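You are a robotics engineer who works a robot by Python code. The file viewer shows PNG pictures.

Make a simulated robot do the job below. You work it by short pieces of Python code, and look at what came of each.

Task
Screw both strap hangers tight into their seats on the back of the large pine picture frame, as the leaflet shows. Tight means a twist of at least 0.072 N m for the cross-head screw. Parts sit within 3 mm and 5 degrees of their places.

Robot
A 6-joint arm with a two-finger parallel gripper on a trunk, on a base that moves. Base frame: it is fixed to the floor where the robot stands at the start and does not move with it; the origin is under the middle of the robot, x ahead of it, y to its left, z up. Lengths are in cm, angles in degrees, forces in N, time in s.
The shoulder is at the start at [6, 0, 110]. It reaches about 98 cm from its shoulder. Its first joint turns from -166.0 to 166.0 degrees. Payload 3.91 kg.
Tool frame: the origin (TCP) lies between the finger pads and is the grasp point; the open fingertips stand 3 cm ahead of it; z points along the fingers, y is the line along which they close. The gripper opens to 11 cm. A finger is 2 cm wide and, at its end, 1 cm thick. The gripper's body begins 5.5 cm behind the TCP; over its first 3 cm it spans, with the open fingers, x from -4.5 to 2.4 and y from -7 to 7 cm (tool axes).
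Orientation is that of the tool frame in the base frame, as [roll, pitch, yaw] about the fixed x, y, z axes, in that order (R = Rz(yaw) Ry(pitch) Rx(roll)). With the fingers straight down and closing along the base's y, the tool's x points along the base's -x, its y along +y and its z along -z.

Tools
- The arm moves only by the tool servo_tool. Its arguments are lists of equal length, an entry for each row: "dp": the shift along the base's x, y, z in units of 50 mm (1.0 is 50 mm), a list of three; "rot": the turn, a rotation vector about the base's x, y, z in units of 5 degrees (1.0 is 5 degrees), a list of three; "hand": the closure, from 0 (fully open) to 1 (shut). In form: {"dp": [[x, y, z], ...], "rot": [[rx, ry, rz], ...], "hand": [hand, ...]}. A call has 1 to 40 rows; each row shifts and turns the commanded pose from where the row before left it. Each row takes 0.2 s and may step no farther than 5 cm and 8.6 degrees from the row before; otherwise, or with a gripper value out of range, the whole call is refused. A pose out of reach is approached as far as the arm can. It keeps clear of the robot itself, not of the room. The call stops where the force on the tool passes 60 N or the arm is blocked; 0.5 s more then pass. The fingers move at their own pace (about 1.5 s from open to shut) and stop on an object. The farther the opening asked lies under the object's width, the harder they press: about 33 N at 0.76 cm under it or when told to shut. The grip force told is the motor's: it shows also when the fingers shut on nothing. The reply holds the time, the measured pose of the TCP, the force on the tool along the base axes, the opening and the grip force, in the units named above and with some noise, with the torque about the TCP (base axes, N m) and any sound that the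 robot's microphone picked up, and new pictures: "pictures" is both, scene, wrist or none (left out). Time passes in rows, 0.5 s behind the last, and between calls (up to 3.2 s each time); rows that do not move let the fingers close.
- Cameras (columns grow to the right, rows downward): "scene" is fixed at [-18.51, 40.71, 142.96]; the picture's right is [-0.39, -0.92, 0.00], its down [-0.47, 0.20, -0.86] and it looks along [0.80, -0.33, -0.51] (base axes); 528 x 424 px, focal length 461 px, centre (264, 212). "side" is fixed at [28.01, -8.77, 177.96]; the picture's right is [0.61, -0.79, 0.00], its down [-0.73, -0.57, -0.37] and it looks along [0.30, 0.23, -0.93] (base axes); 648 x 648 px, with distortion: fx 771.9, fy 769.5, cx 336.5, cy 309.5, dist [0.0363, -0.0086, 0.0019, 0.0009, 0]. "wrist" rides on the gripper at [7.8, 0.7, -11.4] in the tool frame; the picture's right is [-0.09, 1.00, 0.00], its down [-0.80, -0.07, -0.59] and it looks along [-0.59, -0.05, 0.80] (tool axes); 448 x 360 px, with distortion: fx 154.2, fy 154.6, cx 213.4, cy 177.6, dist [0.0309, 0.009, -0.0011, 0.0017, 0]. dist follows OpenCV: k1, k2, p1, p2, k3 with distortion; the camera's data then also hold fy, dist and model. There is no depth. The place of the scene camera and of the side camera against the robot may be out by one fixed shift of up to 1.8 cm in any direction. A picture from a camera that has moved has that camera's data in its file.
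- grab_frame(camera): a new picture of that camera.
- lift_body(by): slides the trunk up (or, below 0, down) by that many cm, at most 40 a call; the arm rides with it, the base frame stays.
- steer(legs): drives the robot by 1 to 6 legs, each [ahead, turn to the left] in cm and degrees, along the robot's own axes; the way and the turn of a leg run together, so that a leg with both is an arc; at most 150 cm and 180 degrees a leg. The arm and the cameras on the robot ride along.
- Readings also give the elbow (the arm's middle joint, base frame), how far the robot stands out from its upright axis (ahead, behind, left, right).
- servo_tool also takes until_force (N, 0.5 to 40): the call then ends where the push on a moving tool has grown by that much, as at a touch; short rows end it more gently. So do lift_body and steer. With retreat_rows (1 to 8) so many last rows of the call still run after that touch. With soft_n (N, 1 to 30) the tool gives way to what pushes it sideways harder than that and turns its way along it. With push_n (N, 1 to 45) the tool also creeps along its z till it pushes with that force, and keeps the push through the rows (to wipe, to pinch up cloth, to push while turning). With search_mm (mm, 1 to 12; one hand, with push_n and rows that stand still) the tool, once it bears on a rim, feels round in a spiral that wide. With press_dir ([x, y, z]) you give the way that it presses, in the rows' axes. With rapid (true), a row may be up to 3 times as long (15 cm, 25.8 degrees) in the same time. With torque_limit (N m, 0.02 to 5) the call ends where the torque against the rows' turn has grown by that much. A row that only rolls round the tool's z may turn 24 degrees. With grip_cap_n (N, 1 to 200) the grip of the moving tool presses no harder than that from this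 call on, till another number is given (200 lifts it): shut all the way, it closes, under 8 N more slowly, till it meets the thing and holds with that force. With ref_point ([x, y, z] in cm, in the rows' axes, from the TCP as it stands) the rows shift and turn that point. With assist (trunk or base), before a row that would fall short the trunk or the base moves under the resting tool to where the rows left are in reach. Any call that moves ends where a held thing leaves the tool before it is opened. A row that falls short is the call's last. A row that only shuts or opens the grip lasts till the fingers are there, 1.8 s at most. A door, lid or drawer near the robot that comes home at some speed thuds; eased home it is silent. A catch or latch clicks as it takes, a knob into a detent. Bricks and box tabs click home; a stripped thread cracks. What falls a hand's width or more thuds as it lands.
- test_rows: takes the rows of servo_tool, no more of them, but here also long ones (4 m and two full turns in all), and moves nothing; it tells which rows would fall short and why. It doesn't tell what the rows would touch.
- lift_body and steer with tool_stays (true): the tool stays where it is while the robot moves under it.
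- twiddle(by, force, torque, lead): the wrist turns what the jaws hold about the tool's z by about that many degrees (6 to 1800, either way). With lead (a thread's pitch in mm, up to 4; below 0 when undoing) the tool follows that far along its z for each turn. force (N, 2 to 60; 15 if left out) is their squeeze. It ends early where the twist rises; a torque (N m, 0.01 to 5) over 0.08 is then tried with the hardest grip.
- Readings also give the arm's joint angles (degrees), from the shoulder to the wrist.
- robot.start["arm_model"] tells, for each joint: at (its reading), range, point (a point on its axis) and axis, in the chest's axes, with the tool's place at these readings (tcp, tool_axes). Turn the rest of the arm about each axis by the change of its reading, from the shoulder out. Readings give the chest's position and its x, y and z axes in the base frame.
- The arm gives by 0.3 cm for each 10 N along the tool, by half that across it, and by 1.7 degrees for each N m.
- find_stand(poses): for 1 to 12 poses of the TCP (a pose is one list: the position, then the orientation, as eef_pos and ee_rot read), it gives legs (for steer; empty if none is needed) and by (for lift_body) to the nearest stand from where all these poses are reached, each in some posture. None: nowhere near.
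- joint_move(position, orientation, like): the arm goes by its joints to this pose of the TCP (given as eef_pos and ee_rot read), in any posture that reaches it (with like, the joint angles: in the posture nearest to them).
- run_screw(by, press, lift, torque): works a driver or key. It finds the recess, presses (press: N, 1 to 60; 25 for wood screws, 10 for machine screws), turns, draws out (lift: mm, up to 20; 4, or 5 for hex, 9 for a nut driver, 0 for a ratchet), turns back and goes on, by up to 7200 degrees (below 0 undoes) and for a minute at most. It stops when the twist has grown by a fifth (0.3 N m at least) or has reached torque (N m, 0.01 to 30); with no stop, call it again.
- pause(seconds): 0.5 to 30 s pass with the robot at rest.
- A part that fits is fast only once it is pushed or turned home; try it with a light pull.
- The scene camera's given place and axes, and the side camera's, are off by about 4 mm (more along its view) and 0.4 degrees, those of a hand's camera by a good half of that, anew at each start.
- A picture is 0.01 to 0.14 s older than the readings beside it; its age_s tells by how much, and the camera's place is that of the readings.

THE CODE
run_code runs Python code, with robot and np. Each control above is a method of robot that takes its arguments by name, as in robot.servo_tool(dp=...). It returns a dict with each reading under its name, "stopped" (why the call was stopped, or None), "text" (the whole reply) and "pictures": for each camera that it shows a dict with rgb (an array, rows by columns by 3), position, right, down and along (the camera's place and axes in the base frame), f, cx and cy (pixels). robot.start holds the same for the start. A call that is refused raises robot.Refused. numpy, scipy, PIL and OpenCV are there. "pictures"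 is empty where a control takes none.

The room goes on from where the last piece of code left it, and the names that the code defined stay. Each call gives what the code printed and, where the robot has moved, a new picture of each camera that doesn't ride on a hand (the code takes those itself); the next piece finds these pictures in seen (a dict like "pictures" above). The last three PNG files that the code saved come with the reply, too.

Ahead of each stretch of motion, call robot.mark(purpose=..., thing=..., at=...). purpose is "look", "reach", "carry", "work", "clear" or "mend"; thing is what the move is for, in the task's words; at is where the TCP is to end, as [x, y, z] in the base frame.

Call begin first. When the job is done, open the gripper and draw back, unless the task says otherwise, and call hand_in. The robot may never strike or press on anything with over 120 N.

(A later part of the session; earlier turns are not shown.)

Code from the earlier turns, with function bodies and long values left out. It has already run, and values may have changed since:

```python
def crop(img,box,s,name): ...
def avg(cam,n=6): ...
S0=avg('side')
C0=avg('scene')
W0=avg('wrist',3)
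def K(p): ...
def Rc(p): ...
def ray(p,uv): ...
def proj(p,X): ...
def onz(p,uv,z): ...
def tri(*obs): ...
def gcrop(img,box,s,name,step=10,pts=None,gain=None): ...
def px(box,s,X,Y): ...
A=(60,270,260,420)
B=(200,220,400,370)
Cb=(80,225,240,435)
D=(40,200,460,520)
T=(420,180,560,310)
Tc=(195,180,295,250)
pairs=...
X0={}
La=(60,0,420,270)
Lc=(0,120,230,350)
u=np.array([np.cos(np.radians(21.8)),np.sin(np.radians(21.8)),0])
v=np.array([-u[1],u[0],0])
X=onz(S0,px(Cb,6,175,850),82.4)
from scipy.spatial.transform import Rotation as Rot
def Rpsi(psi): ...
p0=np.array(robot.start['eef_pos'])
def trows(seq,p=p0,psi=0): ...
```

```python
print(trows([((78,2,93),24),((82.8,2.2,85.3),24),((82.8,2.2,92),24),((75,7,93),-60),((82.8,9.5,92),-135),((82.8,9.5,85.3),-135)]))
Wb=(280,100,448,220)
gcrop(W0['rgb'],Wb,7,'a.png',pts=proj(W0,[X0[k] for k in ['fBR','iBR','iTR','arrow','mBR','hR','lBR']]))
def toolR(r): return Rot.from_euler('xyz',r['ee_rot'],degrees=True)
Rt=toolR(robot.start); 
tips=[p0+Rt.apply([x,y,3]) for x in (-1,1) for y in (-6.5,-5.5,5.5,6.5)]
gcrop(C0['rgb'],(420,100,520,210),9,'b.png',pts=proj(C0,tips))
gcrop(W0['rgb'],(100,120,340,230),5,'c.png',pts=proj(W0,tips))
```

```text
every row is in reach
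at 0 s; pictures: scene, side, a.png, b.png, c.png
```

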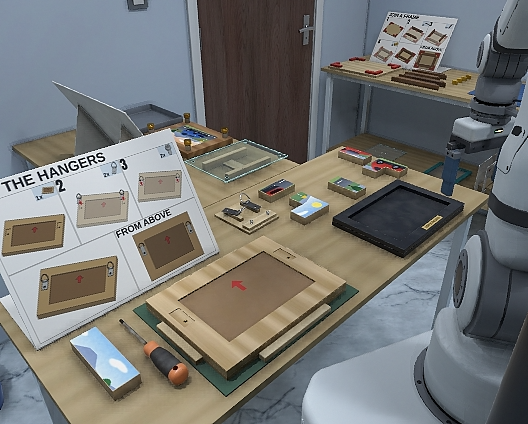

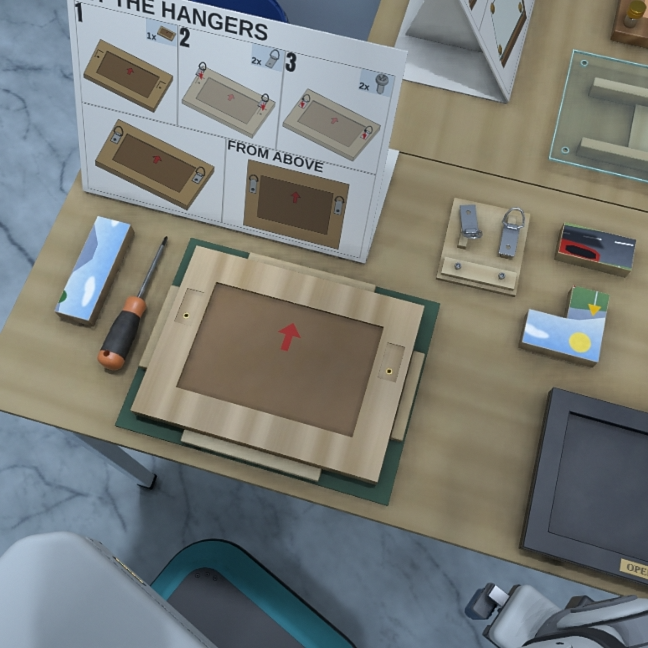

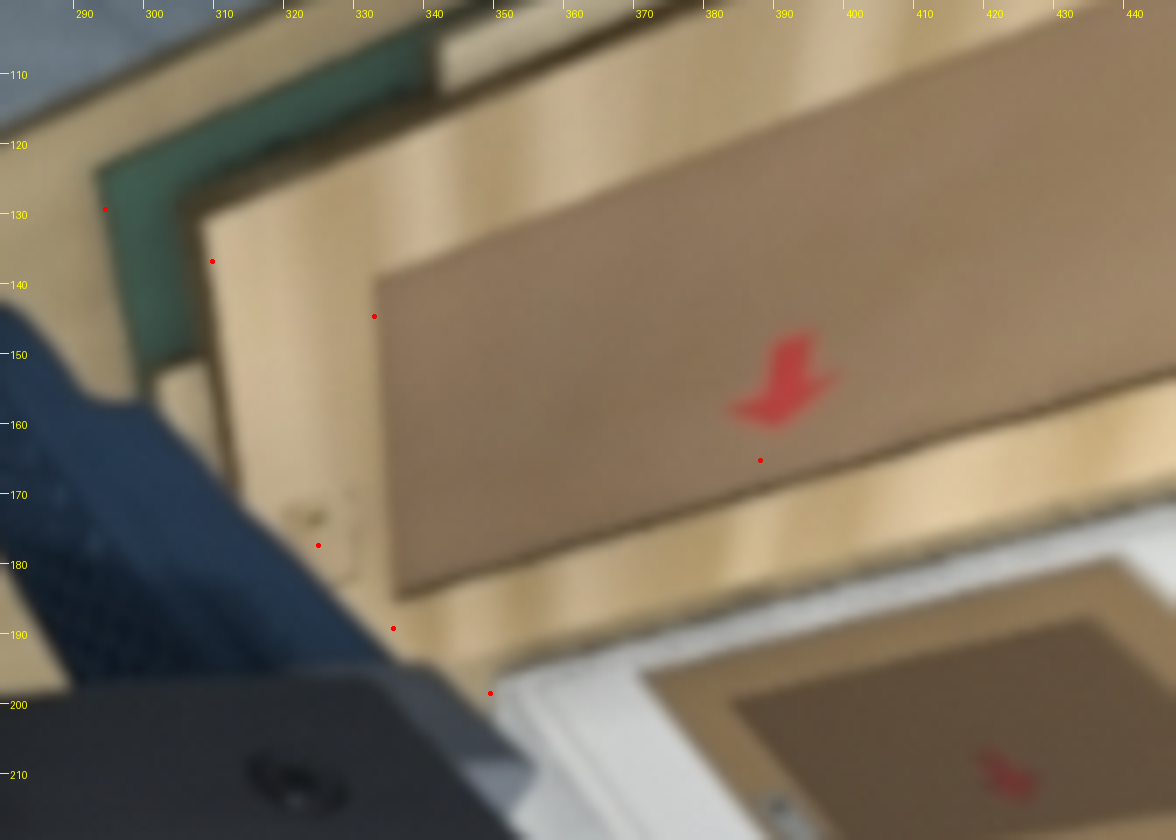

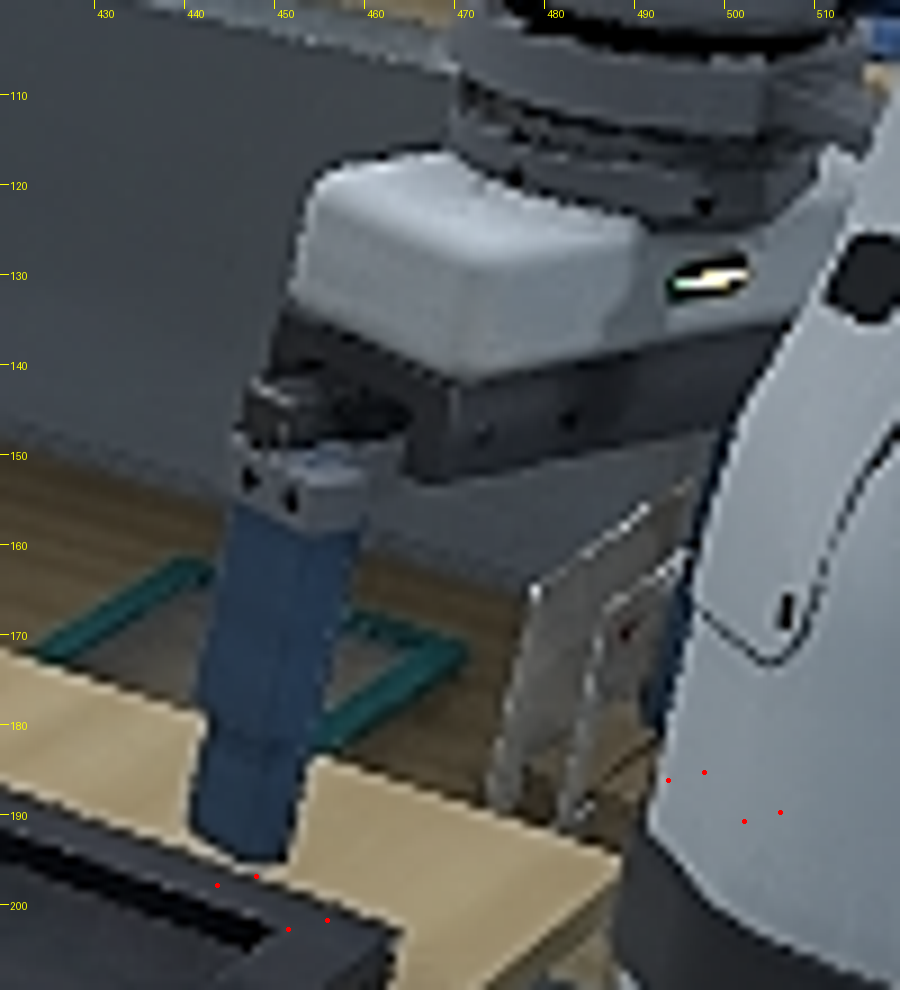

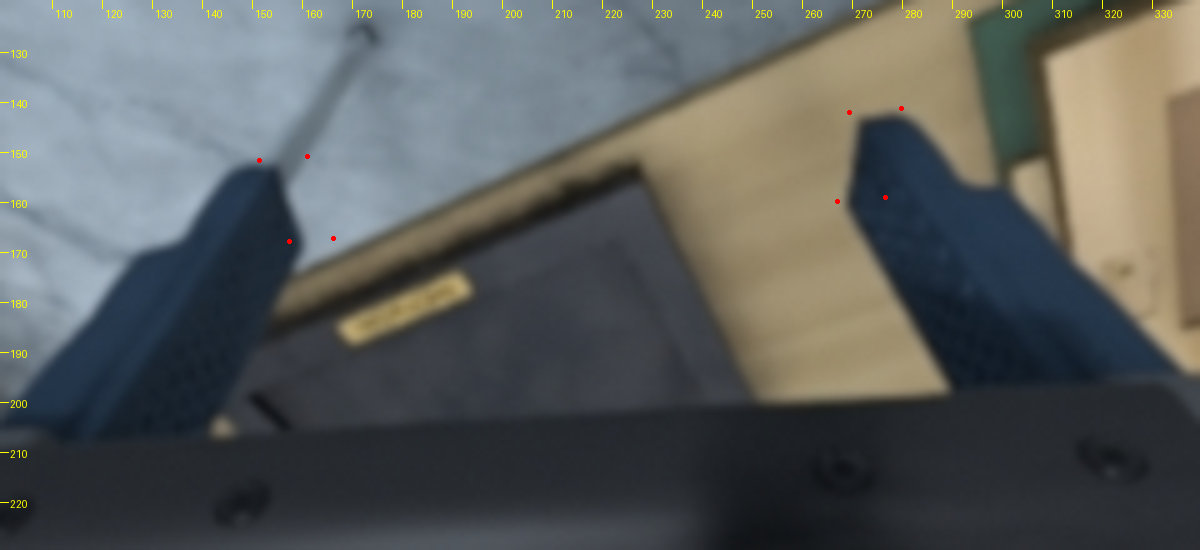

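```python
from scipy.optimize import least_squares
VIEWS={'C0':('scene',C0),'S0':('side',S0),'W0':('wrist',W0)}
OBS=[]
for k,(a,b) in pairs.items():
    sg=1.0 if k in('tip','hang','neck','ring2','s1','s2','h1','h2','trBL','trBR','trTL','stBL','stBR') else 0.45
    OBS+= [('C0',k,a,sg),('S0',k,b,sg if k in('tip','hang','neck','ring2') else 0.35)]
for k,q in {'fBR':(203,221),'iBR':(375,279),'iTR':(396,602),'arrow':(775,430),'mBR':(94,173),'hR':(314,518)}.items():
    OBS.append(('W0',k,px(Wb,7,*q),0.7))
# wrist mount as given (tool frame)
Rw=Rc(W0); Rt0=Rot.from_euler('xyz',[180,0,180],degrees=True).as_matrix()
def corr(kind,p,th):
    q=dict(p)
    if kind=='wrist':
        R=Rc(p); dt=th[15:18]; dr=th[18:21]
        q['position']=np.array(p['position'])+R.T@dt
        R2=Rot.from_rotvec(np.radians(dr)).as_matrix()@R
    else:
        o=3 if kind=='scene' else 9
        R=Rc(p); q['position']=np.array(p['position'])+th[0:3]+R.T@th[o:o+3]
        R2=Rot.from_rotvec(np.radians(th[o+3:o+6])).as_matrix()@R
    q['right'],q['down'],q['along']=R2
    q['cx']=p['cx']-0.5; q['cy']=p['cy']-0.5
    return q
SIG=np.r_[[0.9]*3,[.3,.3,.6],[.3]*3,[.3,.3,.6],[.3]*3,[.17,.17,.3],[.2]*3]
PLANES=[['fTL','fBL','fTR','fBR','iTL','iBL','iTR','iBR'],['mTL','mBL','mBR'],['hL','hR'],['s1','s2'],['h1','h2'],['trBL','trBR','trTL'],['stBL','stBR']]
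EXTRA=[]
TH=np.zeros(21); XB=dict(X0)
def BA(show=True):
    global TH,XB,COV
    names=sorted({o[1] for o in OBS}); idx={n:i for i,n in enumerate(names)}
    byv={}
    for o in OBS: byv.setdefault(o[0],[]).append(o)
    def f(x,detail=False):
        th=x[:21]; X=x[21:].reshape(-1,3); out=[th/SIG]; det=[]
        for vn,l in byv.items():
            kind,p=VIEWS[vn]; q=corr(kind,p,th)
            e=np.atleast_2d(proj(q,X[[idx[o[1]] for o in l]]))-np.array([o[2] for o in l])
            out.append((e/np.array([o[3] for o in l])[:,None]).ravel()); det+= [(vn,o[1],ee.round(1)) for o,ee in zip(l,e)]
        for pl in PLANES:
            z=X[[idx[n] for n in pl if n in idx],2]
            if len(z)>1: out.append((z-z.mean())/0.01)
        for g in EXTRA: out.append(np.atleast_1d(g({n:X[i] for n,i in idx.items()},th)))
        return det if detail else np.concatenate(out)
    x0=np.r_[TH,np.array([XB[n] for n in names]).ravel()]
    s=least_squares(f,x0,loss='soft_l1',f_scale=2.)
    TH=s.x[:21]; XB.update({n:s.x[21:].reshape(-1,3)[i] for n,i in idx.items()})
    COV=np.linalg.inv(s.jac.T@s.jac); sd=np.sqrt(np.diag(COV))
    if show:
        print('cost',s.cost,'n',len(s.fun)); print('th',TH.round(2)); print('sd',sd[:21].round(2))
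        for n in names: print(n,XB[n].round(2),sd[21+3*idx[n]:24+3*idx[n]].round(2))
        print([d for d in f(s.x,True) if np.abs(d[2]).max()>0.9])
BA()
def cam(p,kind): return corr(kind,p,TH)
```

```text
cost 8.549744210767173 n 163
th [-0.79 -0.31  0.4   0.03 -0.03 -0.03  0.21  0.01 -0.2  -0.04  0.06 -0.16
  0.27  0.1   0.15  0.01  0.01  0.08 -0.01  0.05 -0.03]
sd [0.49 0.5  0.53 0.27 0.28 0.47 0.17 0.2  0.16 0.29 0.27 0.45 0.23 0.23
 0.18 0.17 0.17 0.29 0.2  0.19 0.19]
arrow [52.02 17.73 82.9 ] [0.39 0.45 0.53]
fBL [30.15 26.26 83.32] [0.32 0.49 0.53]
fBR [42.17 -3.58 83.32] [0.34 0.33 0.53]
fTL [52.49 35.26 83.32] [0.41 0.58 0.53]
fTR [64.48  5.42 83.32] [0.47 0.39 0.53]
h1 [80.25  9.03 82.44] [0.66 0.44 0.64]
h2 [79.15  1.61 82.43] [0.65 0.39 0.64]
hL [44.02 29.5  83.19] [0.36 0.53 0.54]
hR [54.34  3.71 83.19] [0.4  0.37 0.54]
hang [33.68 33.79 83.77] [0.35 0.56 0.58]
iBL [35.94 23.82 83.32] [0.33 0.48 0.53]
iBR [44.64  2.21 83.32] [0.35 0.36 0.53]
iTL [50.07 29.52 83.32] [0.39 0.53 0.53]
iTR [58.79  7.9  83.32] [0.43 0.4  0.53]
mBL [27.61 27.39 80.8 ] [0.32 0.5  0.56]
mBR [41.11 -6.14 80.8 ] [0.34 0.32 0.56]
mTL [53.56 37.87 80.8 ] [0.42 0.6  0.56]
neck [42.29 36.9  82.05] [0.4  0.6  0.61]
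ring2 [83.55  3.63 84.85] [0.73 0.42 0.69]
s1 [72.24  5.35 82.91] [0.57 0.4  0.63]
s2 [74.66 -0.17 82.91] [0.59 0.37 0.63]
stBL [70.5   6.68 82.05] [0.56 0.41 0.63]
stBR [74.47 -2.46 82.05] [0.59 0.36 0.63]
tip [51.63 40.56 81.14] [0.45 0.63 0.62]
trBL [69.83  6.91 81.23] [0.55 0.41 0.62]
trBR [74.23 -3.09 81.23] [0.59 0.36 0.62]
trTL [81.65 12.13 81.23] [0.66 0.46 0.62]
[('C0', 'neck', array([1.8, 0.7])), ('S0', 'neck', array([-0.4, -1.3]))]
at 0 s; pictures: none, as the robot has not moved
```

```python
CMD={'p':np.array([35.5,-24.13,106.03]),'R':Rpsi(0),'h':0.0}
LOG=[]
def wid2h(w): return float(np.clip(1-w/11.0,0,1))
def short(r):
    print({k:r.get(k) for k in ['stopped','clock','eef_pos','ee_rot','ft_force','ft_torque','grip_width','grip_force','joint angles']})
def rows_to(wps,h=None,vmax=4.0,wmax=7.5,nmin=2,hspan=(0,1)):
    # wps: list of (pos, psi); smooth spline-like path with eased speed
    from scipy.interpolate import PchipInterpolator
    P=[CMD['p']]+[np.array(w[0],float) for w in wps]; S=[CMD.get('psi',0.)]+[w[1] for w in wps]
    Q=np.c_[np.array(P),np.array(S)]
    seg=np.maximum(np.linalg.norm(np.diff(Q[:,:3],axis=0),axis=1)/vmax,np.abs(np.diff(Q[:,3]))/wmax)+1e-6
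    t=np.r_[0,np.cumsum(seg)]
    F=PchipInterpolator(t,Q,axis=0)
    tt=np.linspace(0,t[-1],400); QQ=F(tt)
    c=np.r_[0,np.cumsum(np.maximum(np.linalg.norm(np.diff(QQ[:,:3],axis=0),axis=1)/vmax,np.abs(np.diff(QQ[:,3]))/wmax)+1e-9)]
    n=max(nmin,int(np.ceil(c[-1]))+ (2 if c[-1]>2 else 1))
    w=np.ones(n); 
    if n>=5: w[[0,-1]]=0.3; w[[1,-2]]=0.7
    elif n>=3: w[[0,-1]]=0.5
    s=np.r_[0,np.cumsum(w)]/w.sum()
    Z=F(np.interp(s*c[-1],c,tt)); Z[-1]=Q[-1]; d=np.diff(Z,axis=0)
    h=CMD['h'] if h is None else h
    fr=np.clip((np.arange(1,n+1)/n-hspan[0])/(hspan[1]-hspan[0]),0,1)
    return dict(dp=(d[:,:3]/5).tolist(),rot=[[0,0,float(a/5)] for a in d[:,3]],hand=(CMD['h']+(h-CMD['h'])*fr).tolist()),Q[-1],h
def go(wps,h=None,vmax=4.0,wmax=7.5,nmin=2,hspan=(0,1),still=0,**kw):
    rows,q,h=rows_to(wps,h,vmax,wmax,nmin,hspan)
    for i in range(still): rows['dp'].append([0,0,0]); rows['rot'].append([0,0,0]); rows['hand'].append(h)
    r=robot.servo_tool(**rows,**kw); LOG.append(r)
    CMD['p']=q[:3]; CMD['psi']=q[3]; CMD['h']=h
    short(r)
    if r['stopped']: print(r['text'])
    return r
robot.mark(purpose='reach',thing='strap hanger',at=[79.6,1.8,91.5])
r=go([((79.6,1.8,91.5),24)],h=wid2h(3.8))
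print(r['text'])
W1=avg('wrist',4); print(W1['position'],W1['along'],W1['right'])
gcrop(W1['rgb'],(110,60,330,220),5.5,'a.png',pts=proj(cam(W1,'wrist'),[XB[k] for k in ['h1','h2','s1','s2','trBL','trBR','trTL','stBL','stBR','ring2']]))
crop(W1['rgb'],(0,0,448,360),2.5,'b.png')
```

```text
{'stopped': None, 'clock': 3.8, 'eef_pos': [79.68, 1.66, 91.22], 'ee_rot': [-180.0, 0.0, -156.0], 'ft_force': [-0.4, -0.3, -0.4], 'ft_torque': [0.0, 0.0, 0.0], 'grip_width': 3.78, 'grip_force': 0.0, 'joint angles': [-1.3, 66.0, 0.0, 47.1, 0.0, 66.9, -22.7]}
clock: 3.8
eef_pos: [79.68, 1.66, 91.22]
ee_rot: [-180.0, 0.0, -156.0]
ft_force: [-0.4, -0.3, -0.4]
ft_torque: [0.0, 0.0, 0.0]
grip_width: 3.78
grip_force: 0.0
joint angles: [-1.3, 66.0, 0.0, 47.1, 0.0, 66.9, -22.7]
elbow: [44.19, 0.94, 122.96]
joints allow a turn about the tool's z of: [190.0, -150.0]
trunk travel left (down, up): [-52.5, 8.5]
robot x, y, heading: [-0.04, 0.24, 0.2]
stands out: [84.4, 26.0, 26.3, 26.3]
chest position: [0.03, 0.04, 110.11]
chest axes: [[1.0, 0.0, -0.0002], [0.0, 1.0, 0.0001], [0.0002, -0.0001, 1.0]]
[ 72.3   -0.77 102.79] [ 0.5628  0.1918 -0.8041] [-3.238e-01  9.462e-01 -8.000e-04]
at 4 s; pictures: scene, side, a.png, b.png
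```

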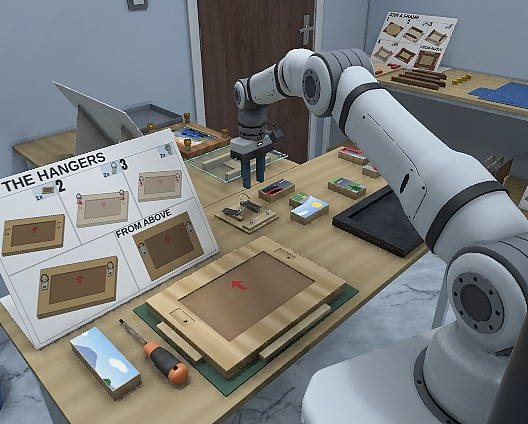

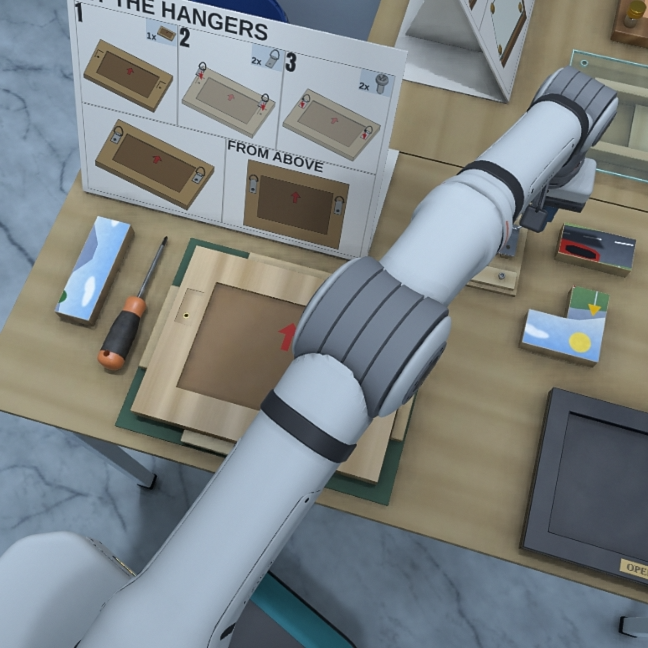

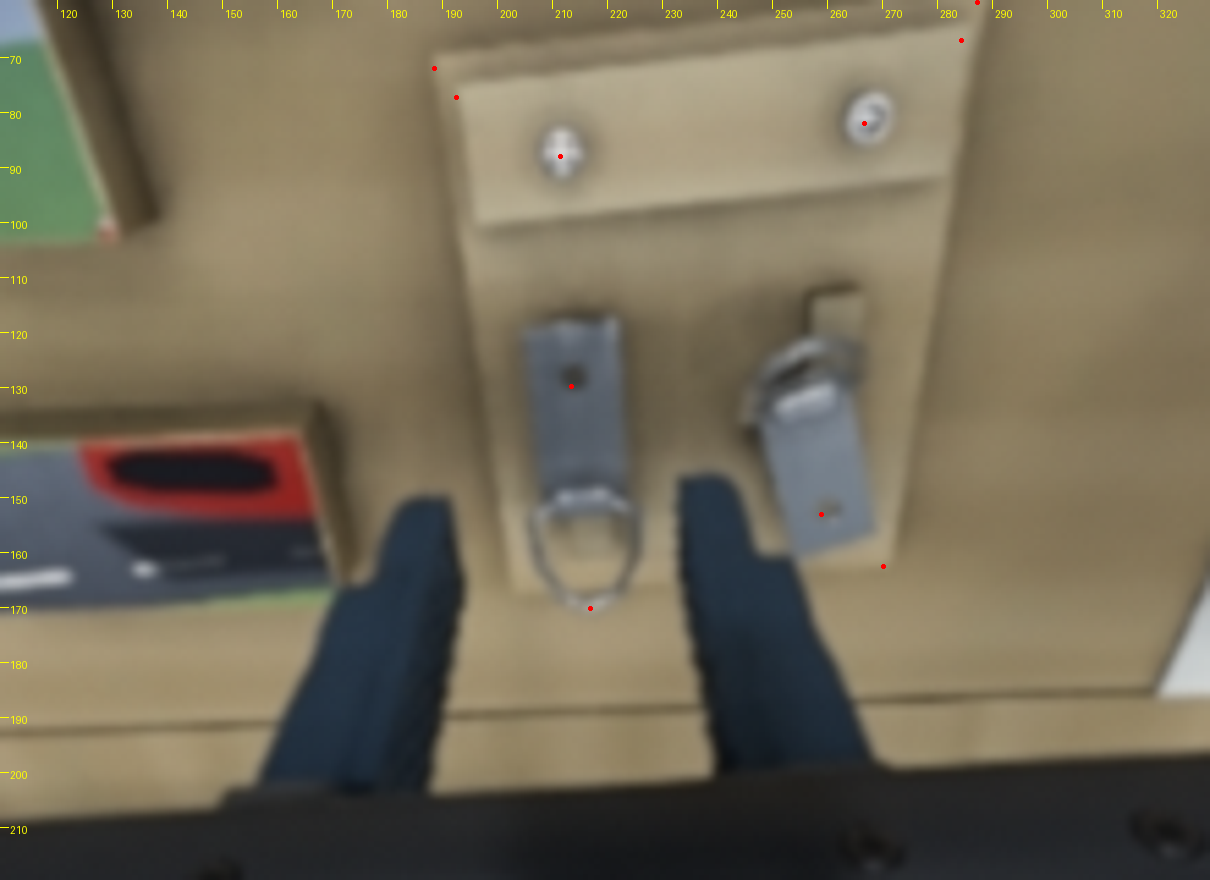

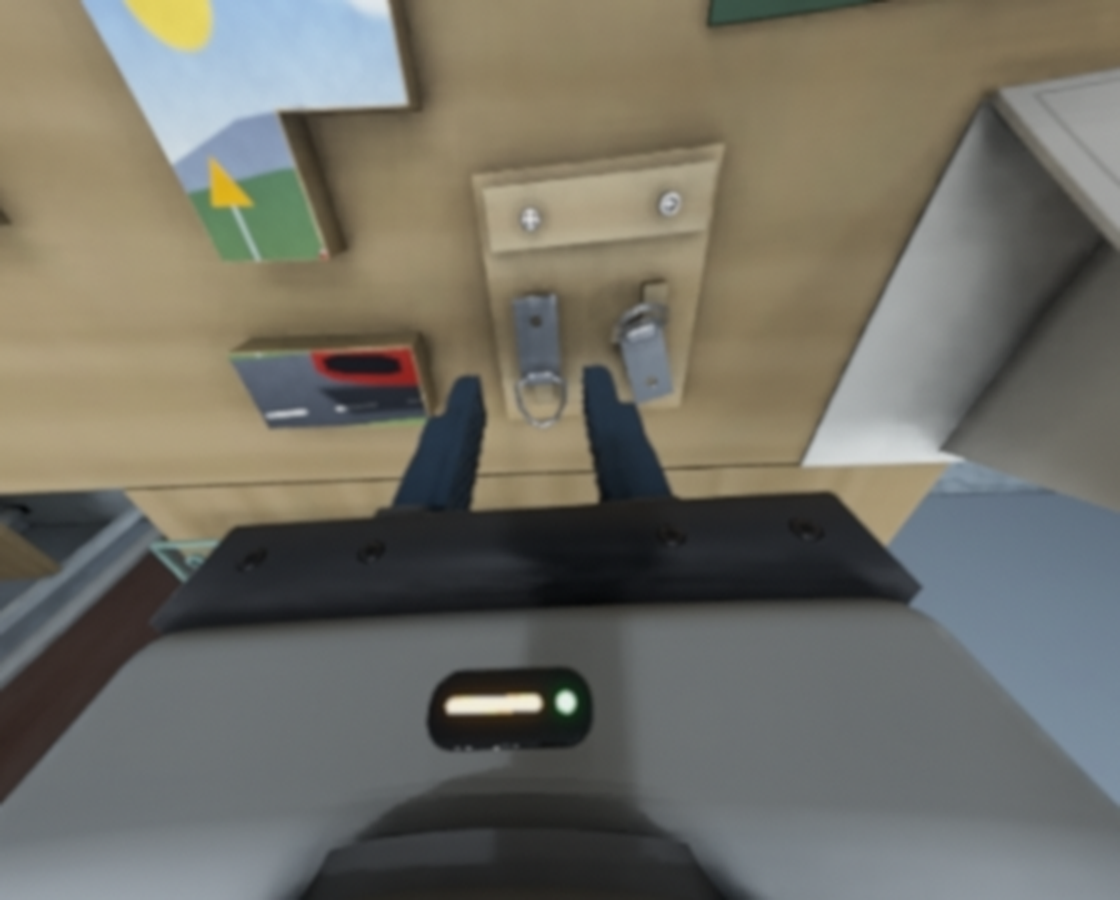

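```python
C1=avg('scene',4); S1=avg('side',3)
gcrop(W1['rgb'],(180,50,300,180),9,'a.png',gain=1)
gcrop(S0['rgb'],(510,210,648,375),7,'b.png')
gcrop(C1['rgb'],(210,140,340,240),9,'c.png')
```

```text
at 4 s; pictures: a.png, b.png, c.png
```

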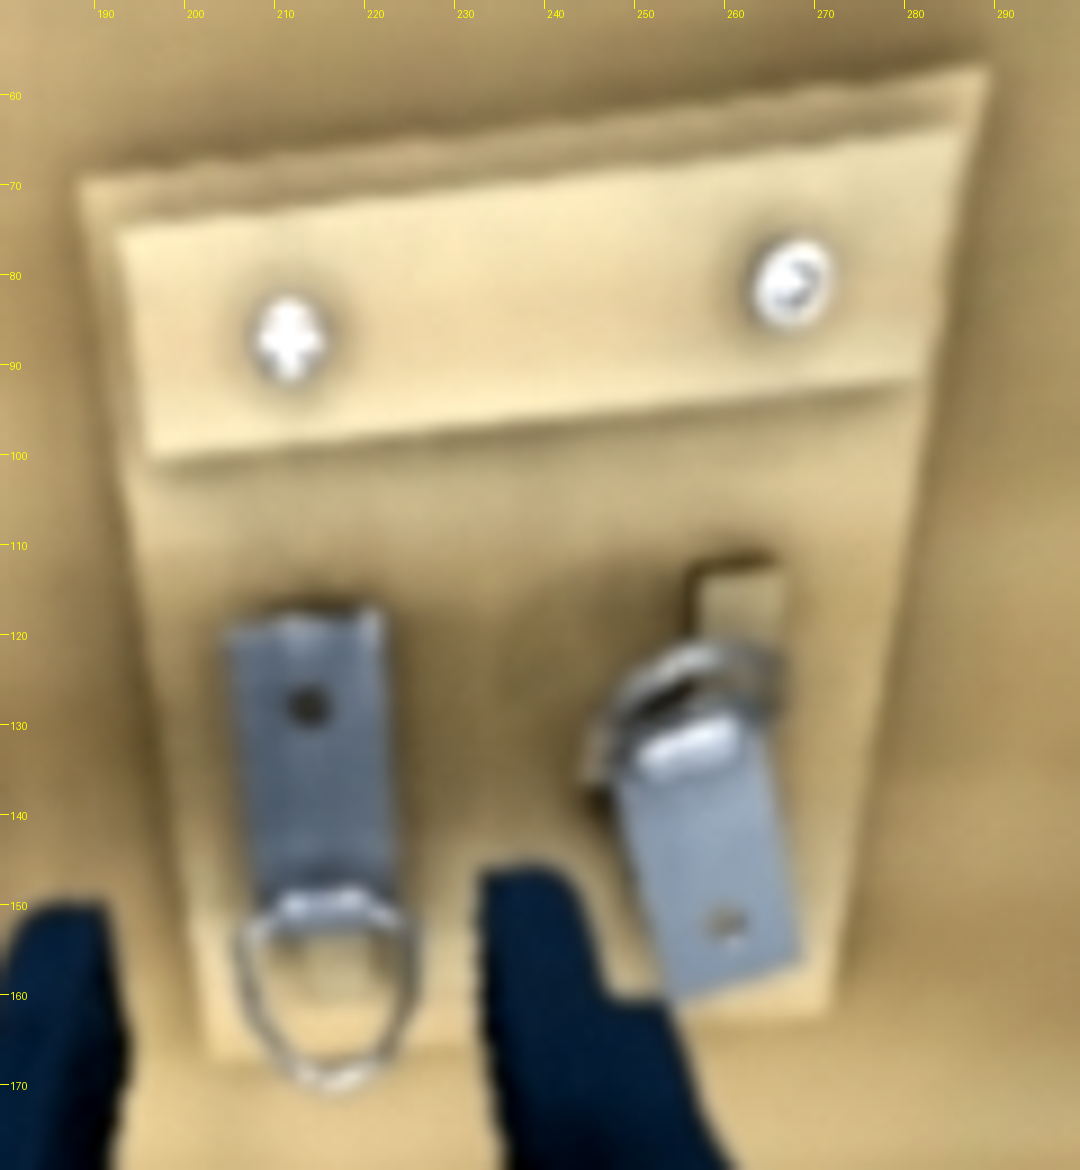

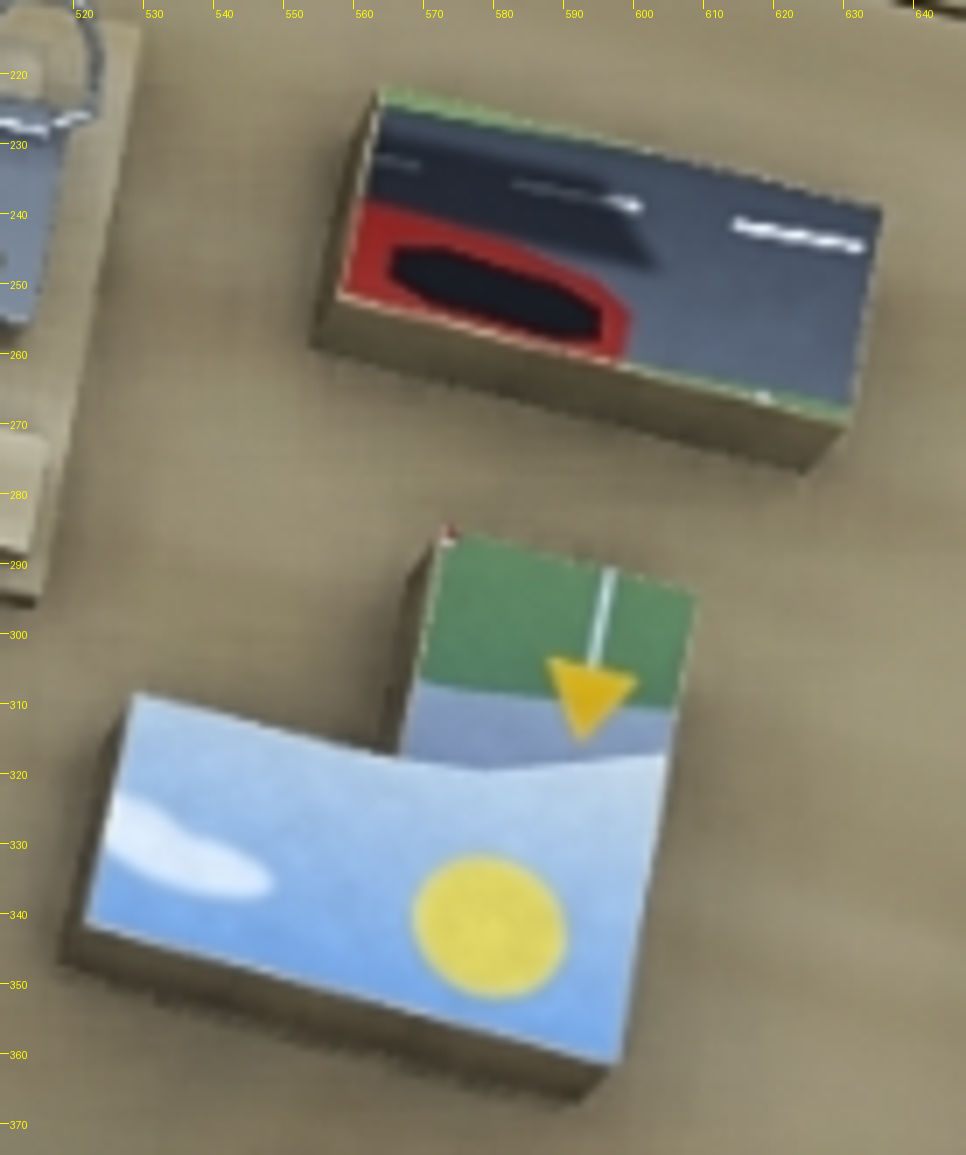

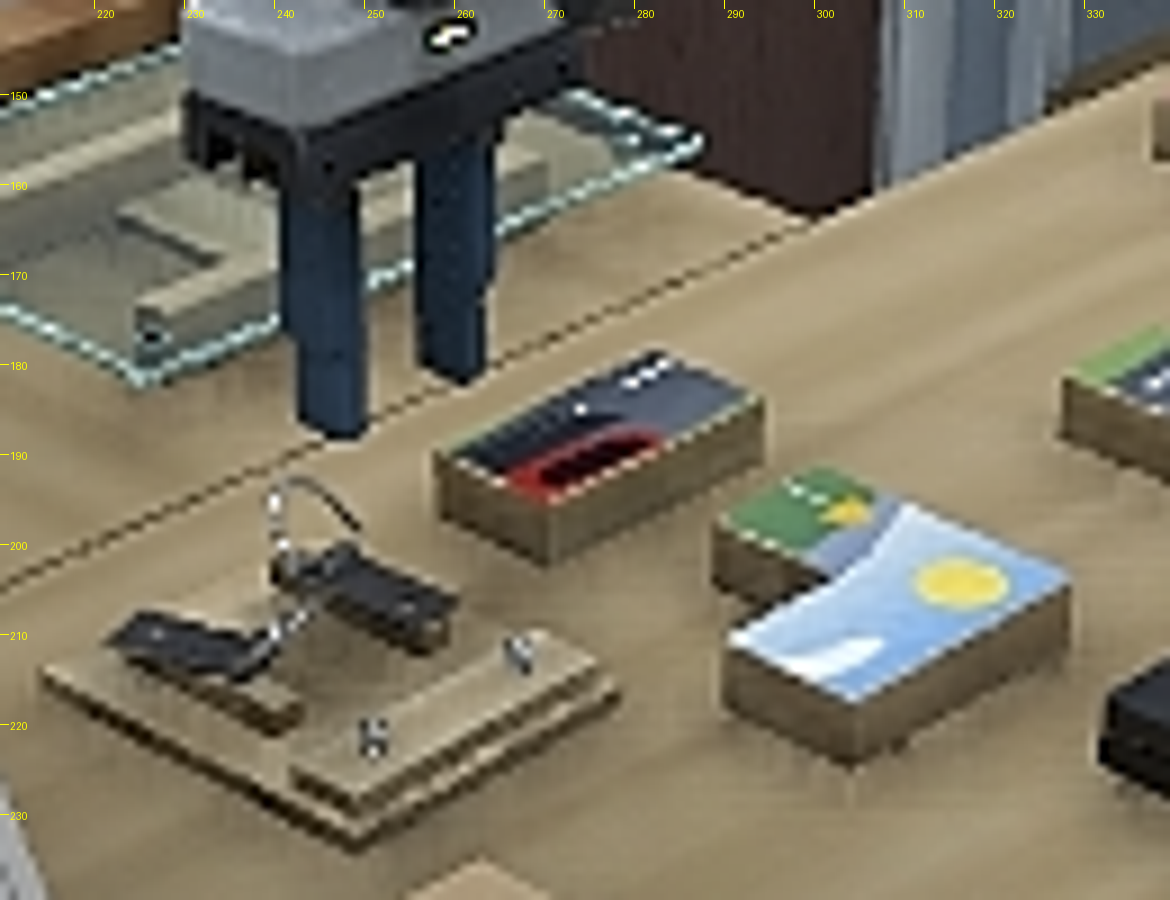

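```python
VIEWS['W1']=('wrist',W1)
Wa=(180,50,300,180); Sb=(510,210,648,375); Cc=(210,140,340,240); Wf=(0,0,448,360)
def add(view,box,s,d,sg=0.4):
    for k,q in d.items(): OBS.append((view,k,px(box,s,*q),sg))
add('W1',Wa,9,{'trBR':(76,178),'trBL':(992,64),'trTL':(829,1015),'trTR':(208,1057),'stBR':(118,233),'stBL':(957,127),'stTR':(150,457),'stTL':(918,376),
  'h2':(309,707),'h1':(727,923),'s2':(291,338),'s1':(792,283),'H2a':(222,625),'H2b':(383,607),'H1a':(805,962),'H1b':(672,1003)})
add('W1',Wa,9,{'ring2':(335,1078)},1.0)
add('S0',T,8,{'trTR':(884,268),'stTR':(775,742),'stTL':(199,617),'H2a':(754,611),'H2b':(630,588),'H1a':(320,203),'H1b':(442,198)})
add('S0',Sb,7,{'pA':(135,692),'pB':(403,758),'pC':(87,920),'pD':(619,1062),'pE':(697,594),'sun':(489,927),'qA':(380,88),'qB':(338,296),'qC':(850,421),'qD':(882,207)})
add('C0',Cc,9,{'pA':(724,638),'pC':(852,702),'pD':(1072,576),'pE':(819,464),'sun':(961,584),'qA':(433,451),'qB':(549,503),'qC':(765,396),'qD':(655,349)},0.5)
add('W1',Wf,2.5,{'pA':(409,106),'pB':(277,111),'pE':(222,260),'qA':(427,417),'qB':(413,346),'qC':(231,354),'qD':(269,428),'mTR':(709,26),'lBR':(996,90)},0.7)
add('S0',D,3,{'mTR':(1200,311)}); add('S0',La,3.5,{'lBR':(1068,920)},1); add('C0',Lc,4.5,{'lBR':(985,597)},1)
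for k in ['trTR']: XB[k]=np.array([86,2,81.2])
for k in {o[1] for o in OBS}:
    if k not in XB:
        l=[(cam(VIEWS[o[0]][1],VIEWS[o[0]][0]),o[2]) for o in OBS if o[1]==k]; XB[k]=tri(*l)[0]
PLANES=[['fTL','fBL','fTR','fBR','iTL','iBL','iTR','iBR'],['mTL','mBL','mBR','mTR'],['hL','hR'],['s1','s2'],['h1','h2','H2a','H2b','H1a','H1b'],['trBL','trBR','trTL','trTR'],['stBL','stBR','stTL','stTR'],['pA','pB','pC','pD','pE','sun','qA','qB','qC','qD']]
BA()
w=cam(W1,'wrist')
e1=[onz(w,px(Wa,9,*q),XB['h2'][2]) for q in [(226,660),(249,880)]]; e2=[onz(w,px(Wa,9,*q),XB['h2'][2]) for q in [(384,650),(398,880)]]
s=cam(S0,'side')
e3=[onz(s,px(T,8,*q),XB['h2'][2]) for q in [(630,588),(672,372)]]; e4=[onz(s,px(T,8,*q),XB['h2'][2]) for q in [(754,611),(795,395)]]
for e in (e1,e2,e3,e4):
    d=e[1]-e[0]; print(np.round(e,2).tolist(),np.degrees(np.arctan2(d[1],d[0])))
tcp=np.array([79.67,1.80,91.39])
tips=[tcp+Rpsi(24).apply([x,y,3]) for x in (-1,1) for y in (-2.9,-1.9,1.9,2.9)]
gcrop(C1['rgb'],(230,160,280,200),20,'a.png',pts=proj(cam(C1,'scene'),tips))
gcrop(W1['rgb'],(160,130,270,200),10,'b.png',pts=proj(w,tips))
```

```text
cost 26.538350457240714 n 291
th [-0.96 -0.42  0.45  0.02 -0.05 -0.04  0.21 -0.   -0.21 -0.05  0.09 -0.14
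  0.26  0.14  0.14  0.01 -0.03 -0.01 -0.02  0.02  0.16]
sd [0.42 0.35 0.42 0.26 0.27 0.42 0.13 0.15 0.13 0.27 0.27 0.38 0.18 0.18
 0.12 0.17 0.16 0.27 0.17 0.12 0.14]
H1a [80.04 10.47 82.78] [0.2  0.17 0.29]
H1b [81.43  8.82 82.78] [0.2  0.18 0.29]
H2a [7.804e+01 3.000e-02 8.278e+01] [0.21 0.18 0.29]
H2b [77.09  2.01 82.78] [0.2  0.18 0.29]
arrow [51.76 17.65 83.03] [0.21 0.16 0.29]
fBL [29.92 26.16 83.47] [0.23 0.17 0.27]
fBR [41.93 -3.65 83.47] [0.22 0.18 0.27]
fTL [52.23 35.15 83.47] [0.21 0.16 0.27]
fTR [64.2   5.34 83.47] [0.21 0.17 0.27]
h1 [79.83  8.93 82.78] [0.2  0.17 0.29]
h2 [78.73  1.52 82.78] [0.21 0.18 0.29]
hL [43.77 29.4  83.34] [0.21 0.16 0.28]
hR [54.07  3.64 83.34] [0.21 0.17 0.28]
hang [33.44 33.68 83.93] [0.25 0.2  0.36]
iBL [35.7  23.72 83.47] [0.22 0.17 0.27]
iBR [44.39  2.13 83.47] [0.22 0.17 0.27]
iTL [49.82 29.42 83.47] [0.21 0.16 0.27]
iTR [58.52  7.82 83.47] [0.21 0.17 0.27]
lBR [65.18 15.98 81.08] [0.19 0.19 0.3 ]
mBL [27.39 27.29 80.96] [0.23 0.17 0.27]
mBR [40.87 -6.2  80.96] [0.23 0.19 0.27]
mTL [53.3  37.76 80.96] [0.2  0.17 0.27]
mTR [66.79  4.27 80.96] [0.2  0.17 0.27]
neck [42.04 36.79 82.2 ] [0.27 0.23 0.39]
pA [72.6  -5.76 83.08] [0.21 0.19 0.27]
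pB [ 74.52 -10.43  83.08] [0.21 0.2  0.27]
pC [68.16 -7.57 83.08] [0.21 0.19 0.27]
pD [ 71.84 -16.74  83.08] [0.22 0.21 0.27]
pE [ 80.86 -13.06  83.08] [0.22 0.21 0.27]
qA [86.46 -2.57 83.08] [0.23 0.19 0.27]
qB [82.06 -4.33 83.08] [0.22 0.19 0.27]
qC [ 85.81 -13.45  83.08] [0.23 0.21 0.27]
qD [ 90.22 -11.66  83.08] [0.24 0.21 0.27]
ring2 [83.27  3.54 84.97] [0.33 0.2  0.45]
s1 [72.04  5.32 82.87] [0.19 0.17 0.28]
s2 [74.48 -0.21 82.87] [0.2  0.18 0.28]
stBL [70.15  6.57 82.21] [0.19 0.17 0.27]
stBR [74.21 -2.53 82.21] [0.2  0.18 0.27]
stTL [72.4   7.59 82.21] [0.19 0.17 0.27]
stTR [76.47 -1.52 82.21] [0.2  0.18 0.27]
sun [ 72.65 -13.49  83.08] [0.22 0.2  0.27]
tip [51.37 40.44 81.31] [0.26 0.22 0.39]
trBL [69.46  6.81 81.54] [0.19 0.17 0.27]
trBR [73.9  -3.19 81.54] [0.2  0.18 0.27]
trTL [81.27 12.06 81.54] [0.2  0.17 0.27]
trTR [85.75  2.07 81.54] [0.22 0.18 0.27]
[('C0', 'neck', array([1.8, 0.7])), ('S0', 'neck', array([-0.4, -1.3])), ('W1', 'qA', array([1.4, 1.6])), ('W1', 'qC', array([-1.3,  0.2]))]
[[78.49, 0.19, 82.78], [81.59, 1.53, 82.78]] 23.283781444347433
[[77.63, 2.26, 82.78], [80.83, 3.73, 82.78]] 24.713520224560682
[[77.09, 1.98, 82.78], [81.02, 3.73, 82.78]] 23.982947129766803
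[[78.02, 0.07, 82.78], [81.95, 1.8, 82.78]] 23.80050780748536
at 4 s; pictures: a.png, b.png
```

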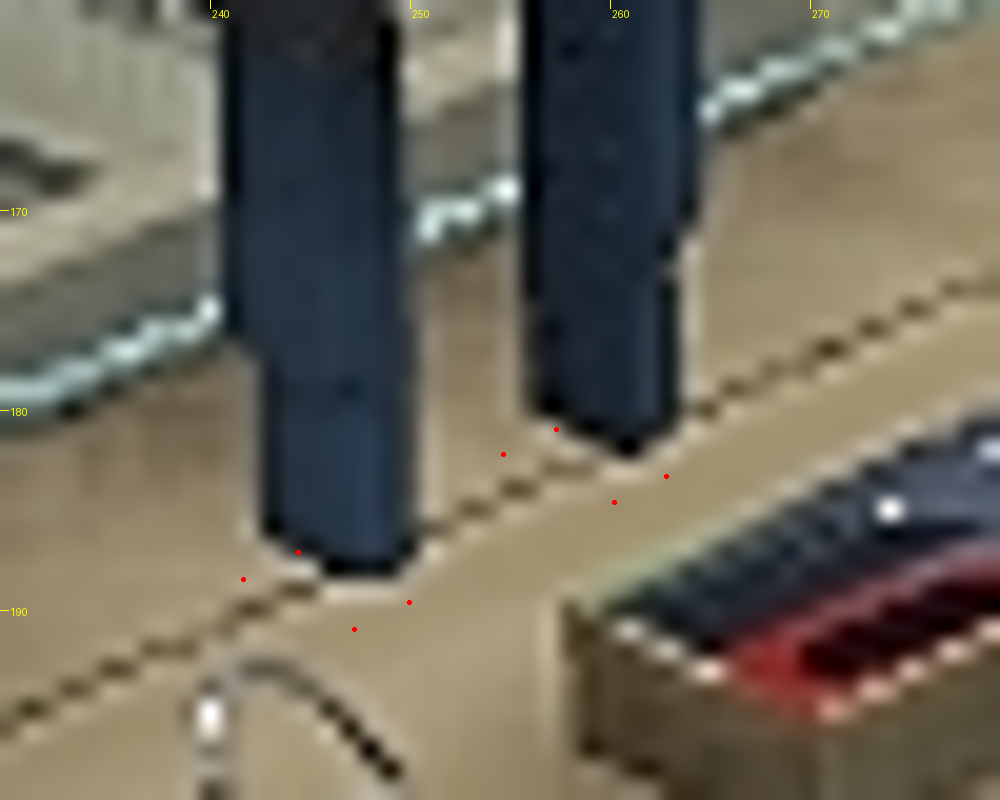

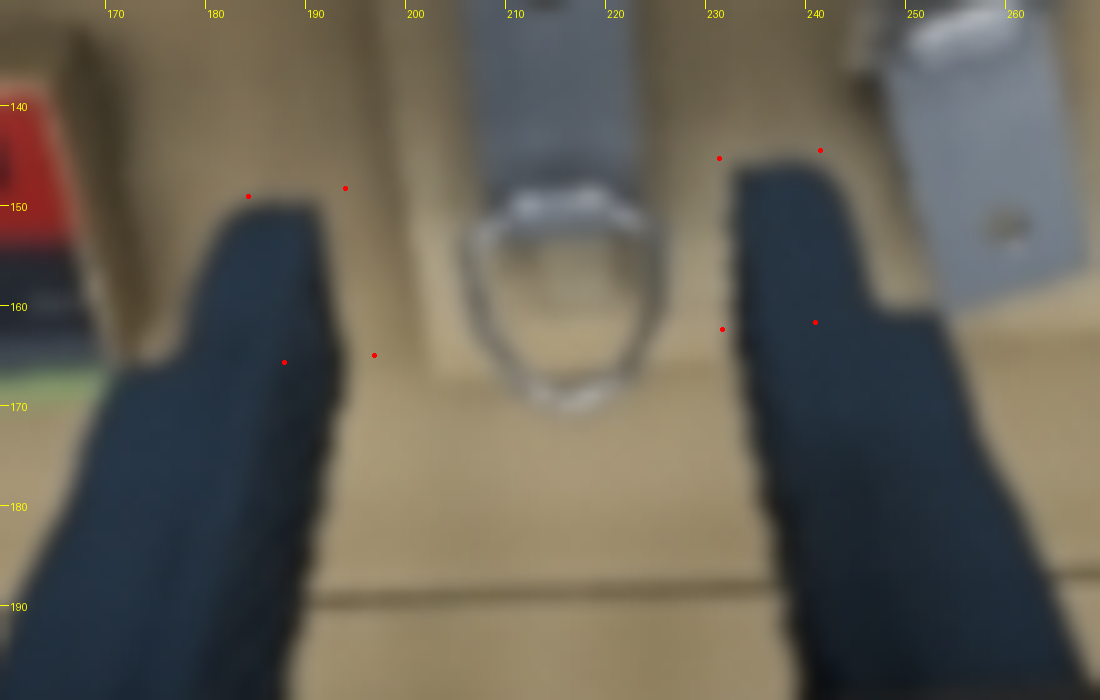

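```python
OFF=np.array([7.8,0.7,-11.4])
Rcam_t=Rc(W0)@Rot.from_euler('xyz',[180,0,180],degrees=True).as_matrix()   # camera axes in tool frame
print(Rcam_t.round(4), (Rc(W1)@Rpsi(24).as_matrix()).round(4))
Rcam_t=Rc(W1)@Rpsi(24).as_matrix()
def pose(p):
    R=Rc(p).T@Rcam_t
    return np.array(p['position'])-R@OFF, R
def psi_of(R): return np.degrees(np.arctan2(-R[1,0],-R[0,0]))
print(pose(W0)[0],pose(W1)[0])
def sync(p):
    t,R=pose(p); CMD['p']=t.copy(); return t
sync(W1)
def U(psi): return np.array([np.cos(np.radians(psi)),np.sin(np.radians(psi)),0])
def V(psi): return U(psi+90)
g=XB['h2']+0.9*U(24); g[2]=84.9
robot.mark(purpose='reach',thing='strap hanger',at=g.round(2).tolist())
r=go([(g,24)],h=wid2h(3.4),vmax=1.6)
W2=avg('wrist',4); C2=avg('scene',4); print(g,pose(W2)[0])
gcrop(W2['rgb'],(160,100,280,200),9,'a.png',pts=proj(cam(W2,'wrist'),[XB[k] for k in ['h2','H2a','H2b']]))
gcrop(C2['rgb'],(215,175,285,235),15,'b.png')
```

```text
[[-0.0875  0.9962  0.0026]
 [-0.8011 -0.0689 -0.5945]
 [-0.592  -0.0541  0.8041]] [[-8.910e-02  9.960e-01  8.000e-04]
 [-8.009e-01 -7.110e-02 -5.946e-01]
 [-5.921e-01 -5.360e-02  8.040e-01]]
[ 35.51838073 -24.23753802 106.04935756] [79.71037022  1.763064   91.39      ]
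{'stopped': None, 'clock': 5.9, 'eef_pos': [79.45, 1.92, 85.01], 'ee_rot': [179.9, -0.1, -156.0], 'ft_force': [0.2, 0.6, -0.6], 'ft_torque': [-0.01, -0.01, -0.01], 'grip_width': 3.44, 'grip_force': 0.1, 'joint angles': [-1.4, 70.9, 0.0, 47.1, 0.0, 62.1, -22.6]}
[79.55625664  1.88666874 84.9       ] [79.50000441  1.96623239 84.86772651]
at 6 s; pictures: scene, side, a.png, b.png
```

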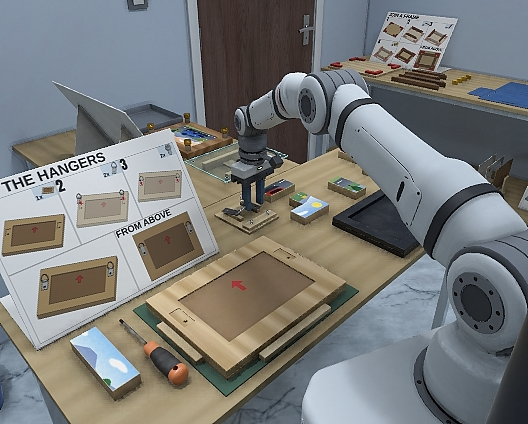

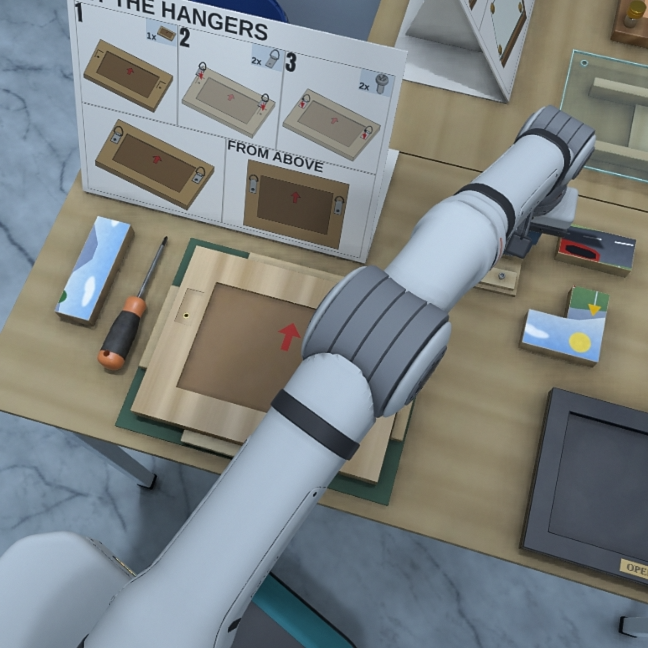

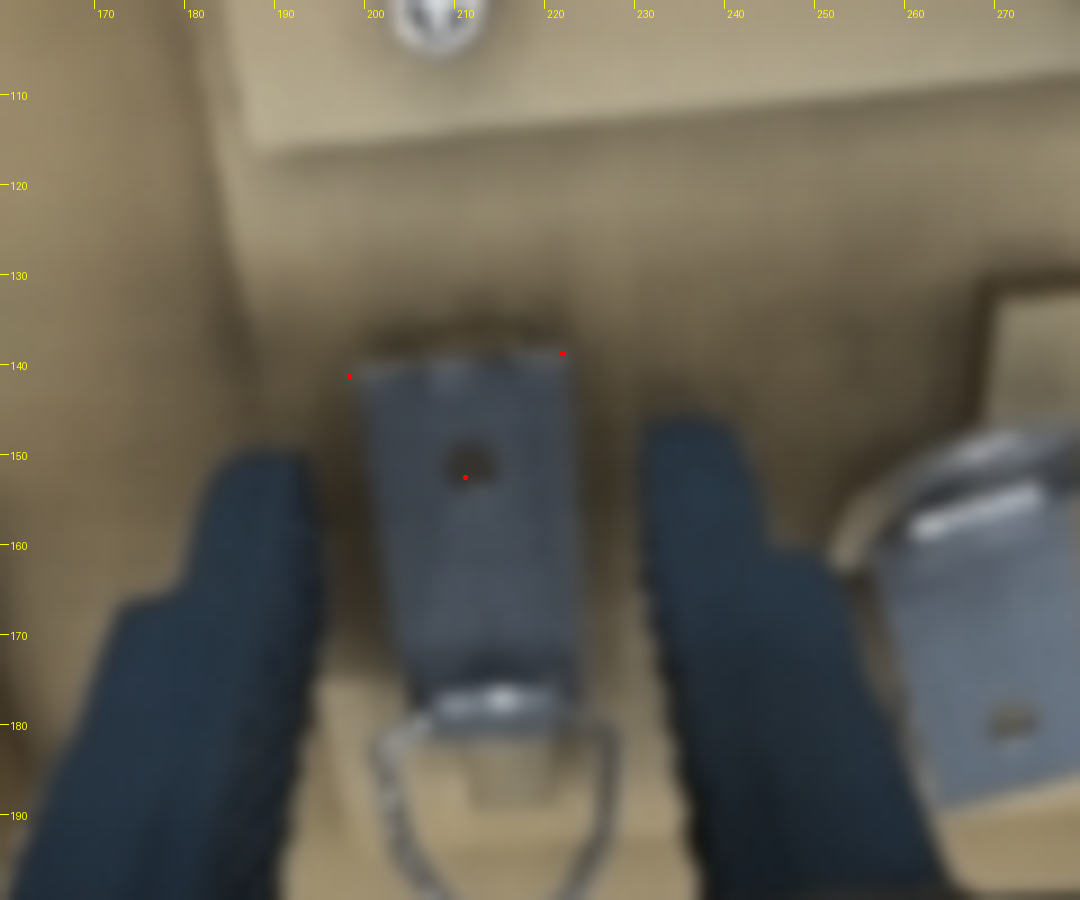

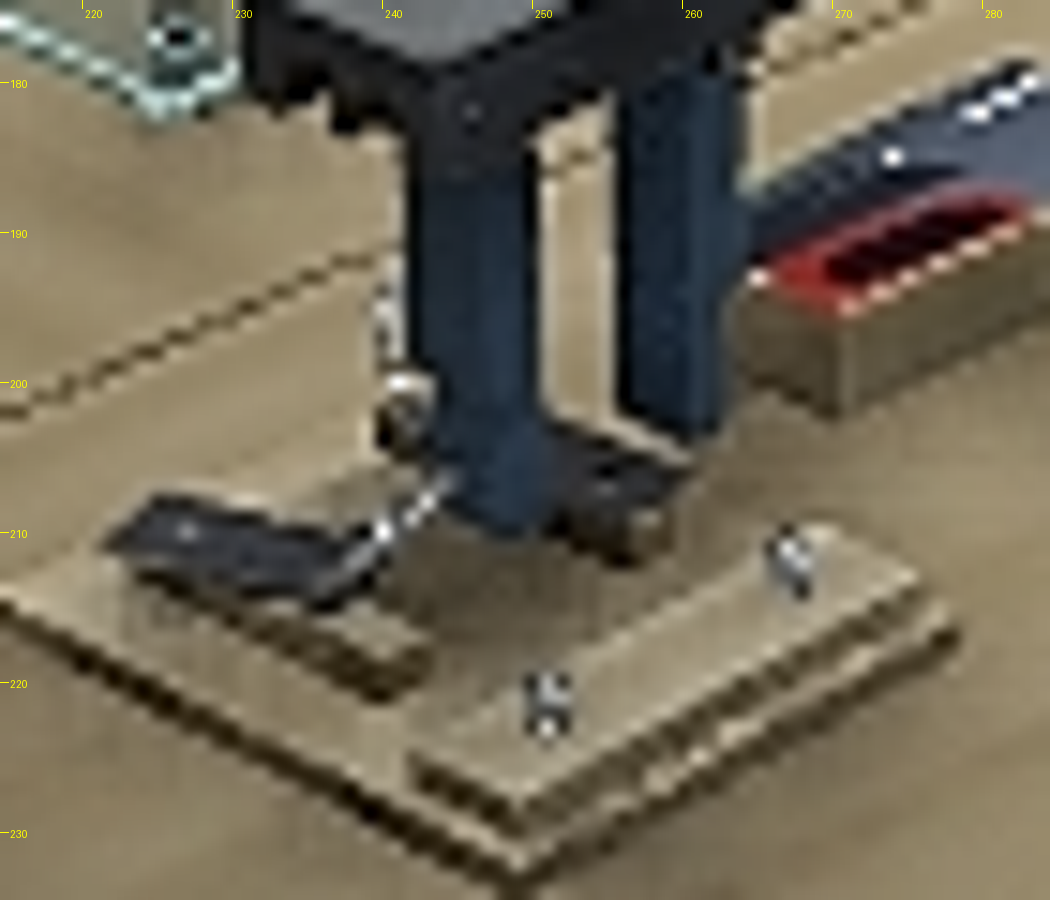

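```python
VIEWS['W2']=('wrist',W2)
add('W2',(160,100,280,200),9,{'h2':(469,466),'H2a':(357,366),'H2b':(566,343),'h1':(1013,722),'H1b':(942,812),'stTR':(254,153)})
gcrop(W2['rgb'],(170,40,350,210),6,'a.png',gain=1)
gcrop(W2['rgb'],(0,0,448,230),2.8,'b.png')
```

```text
at 6 s; pictures: a.png, b.png
```

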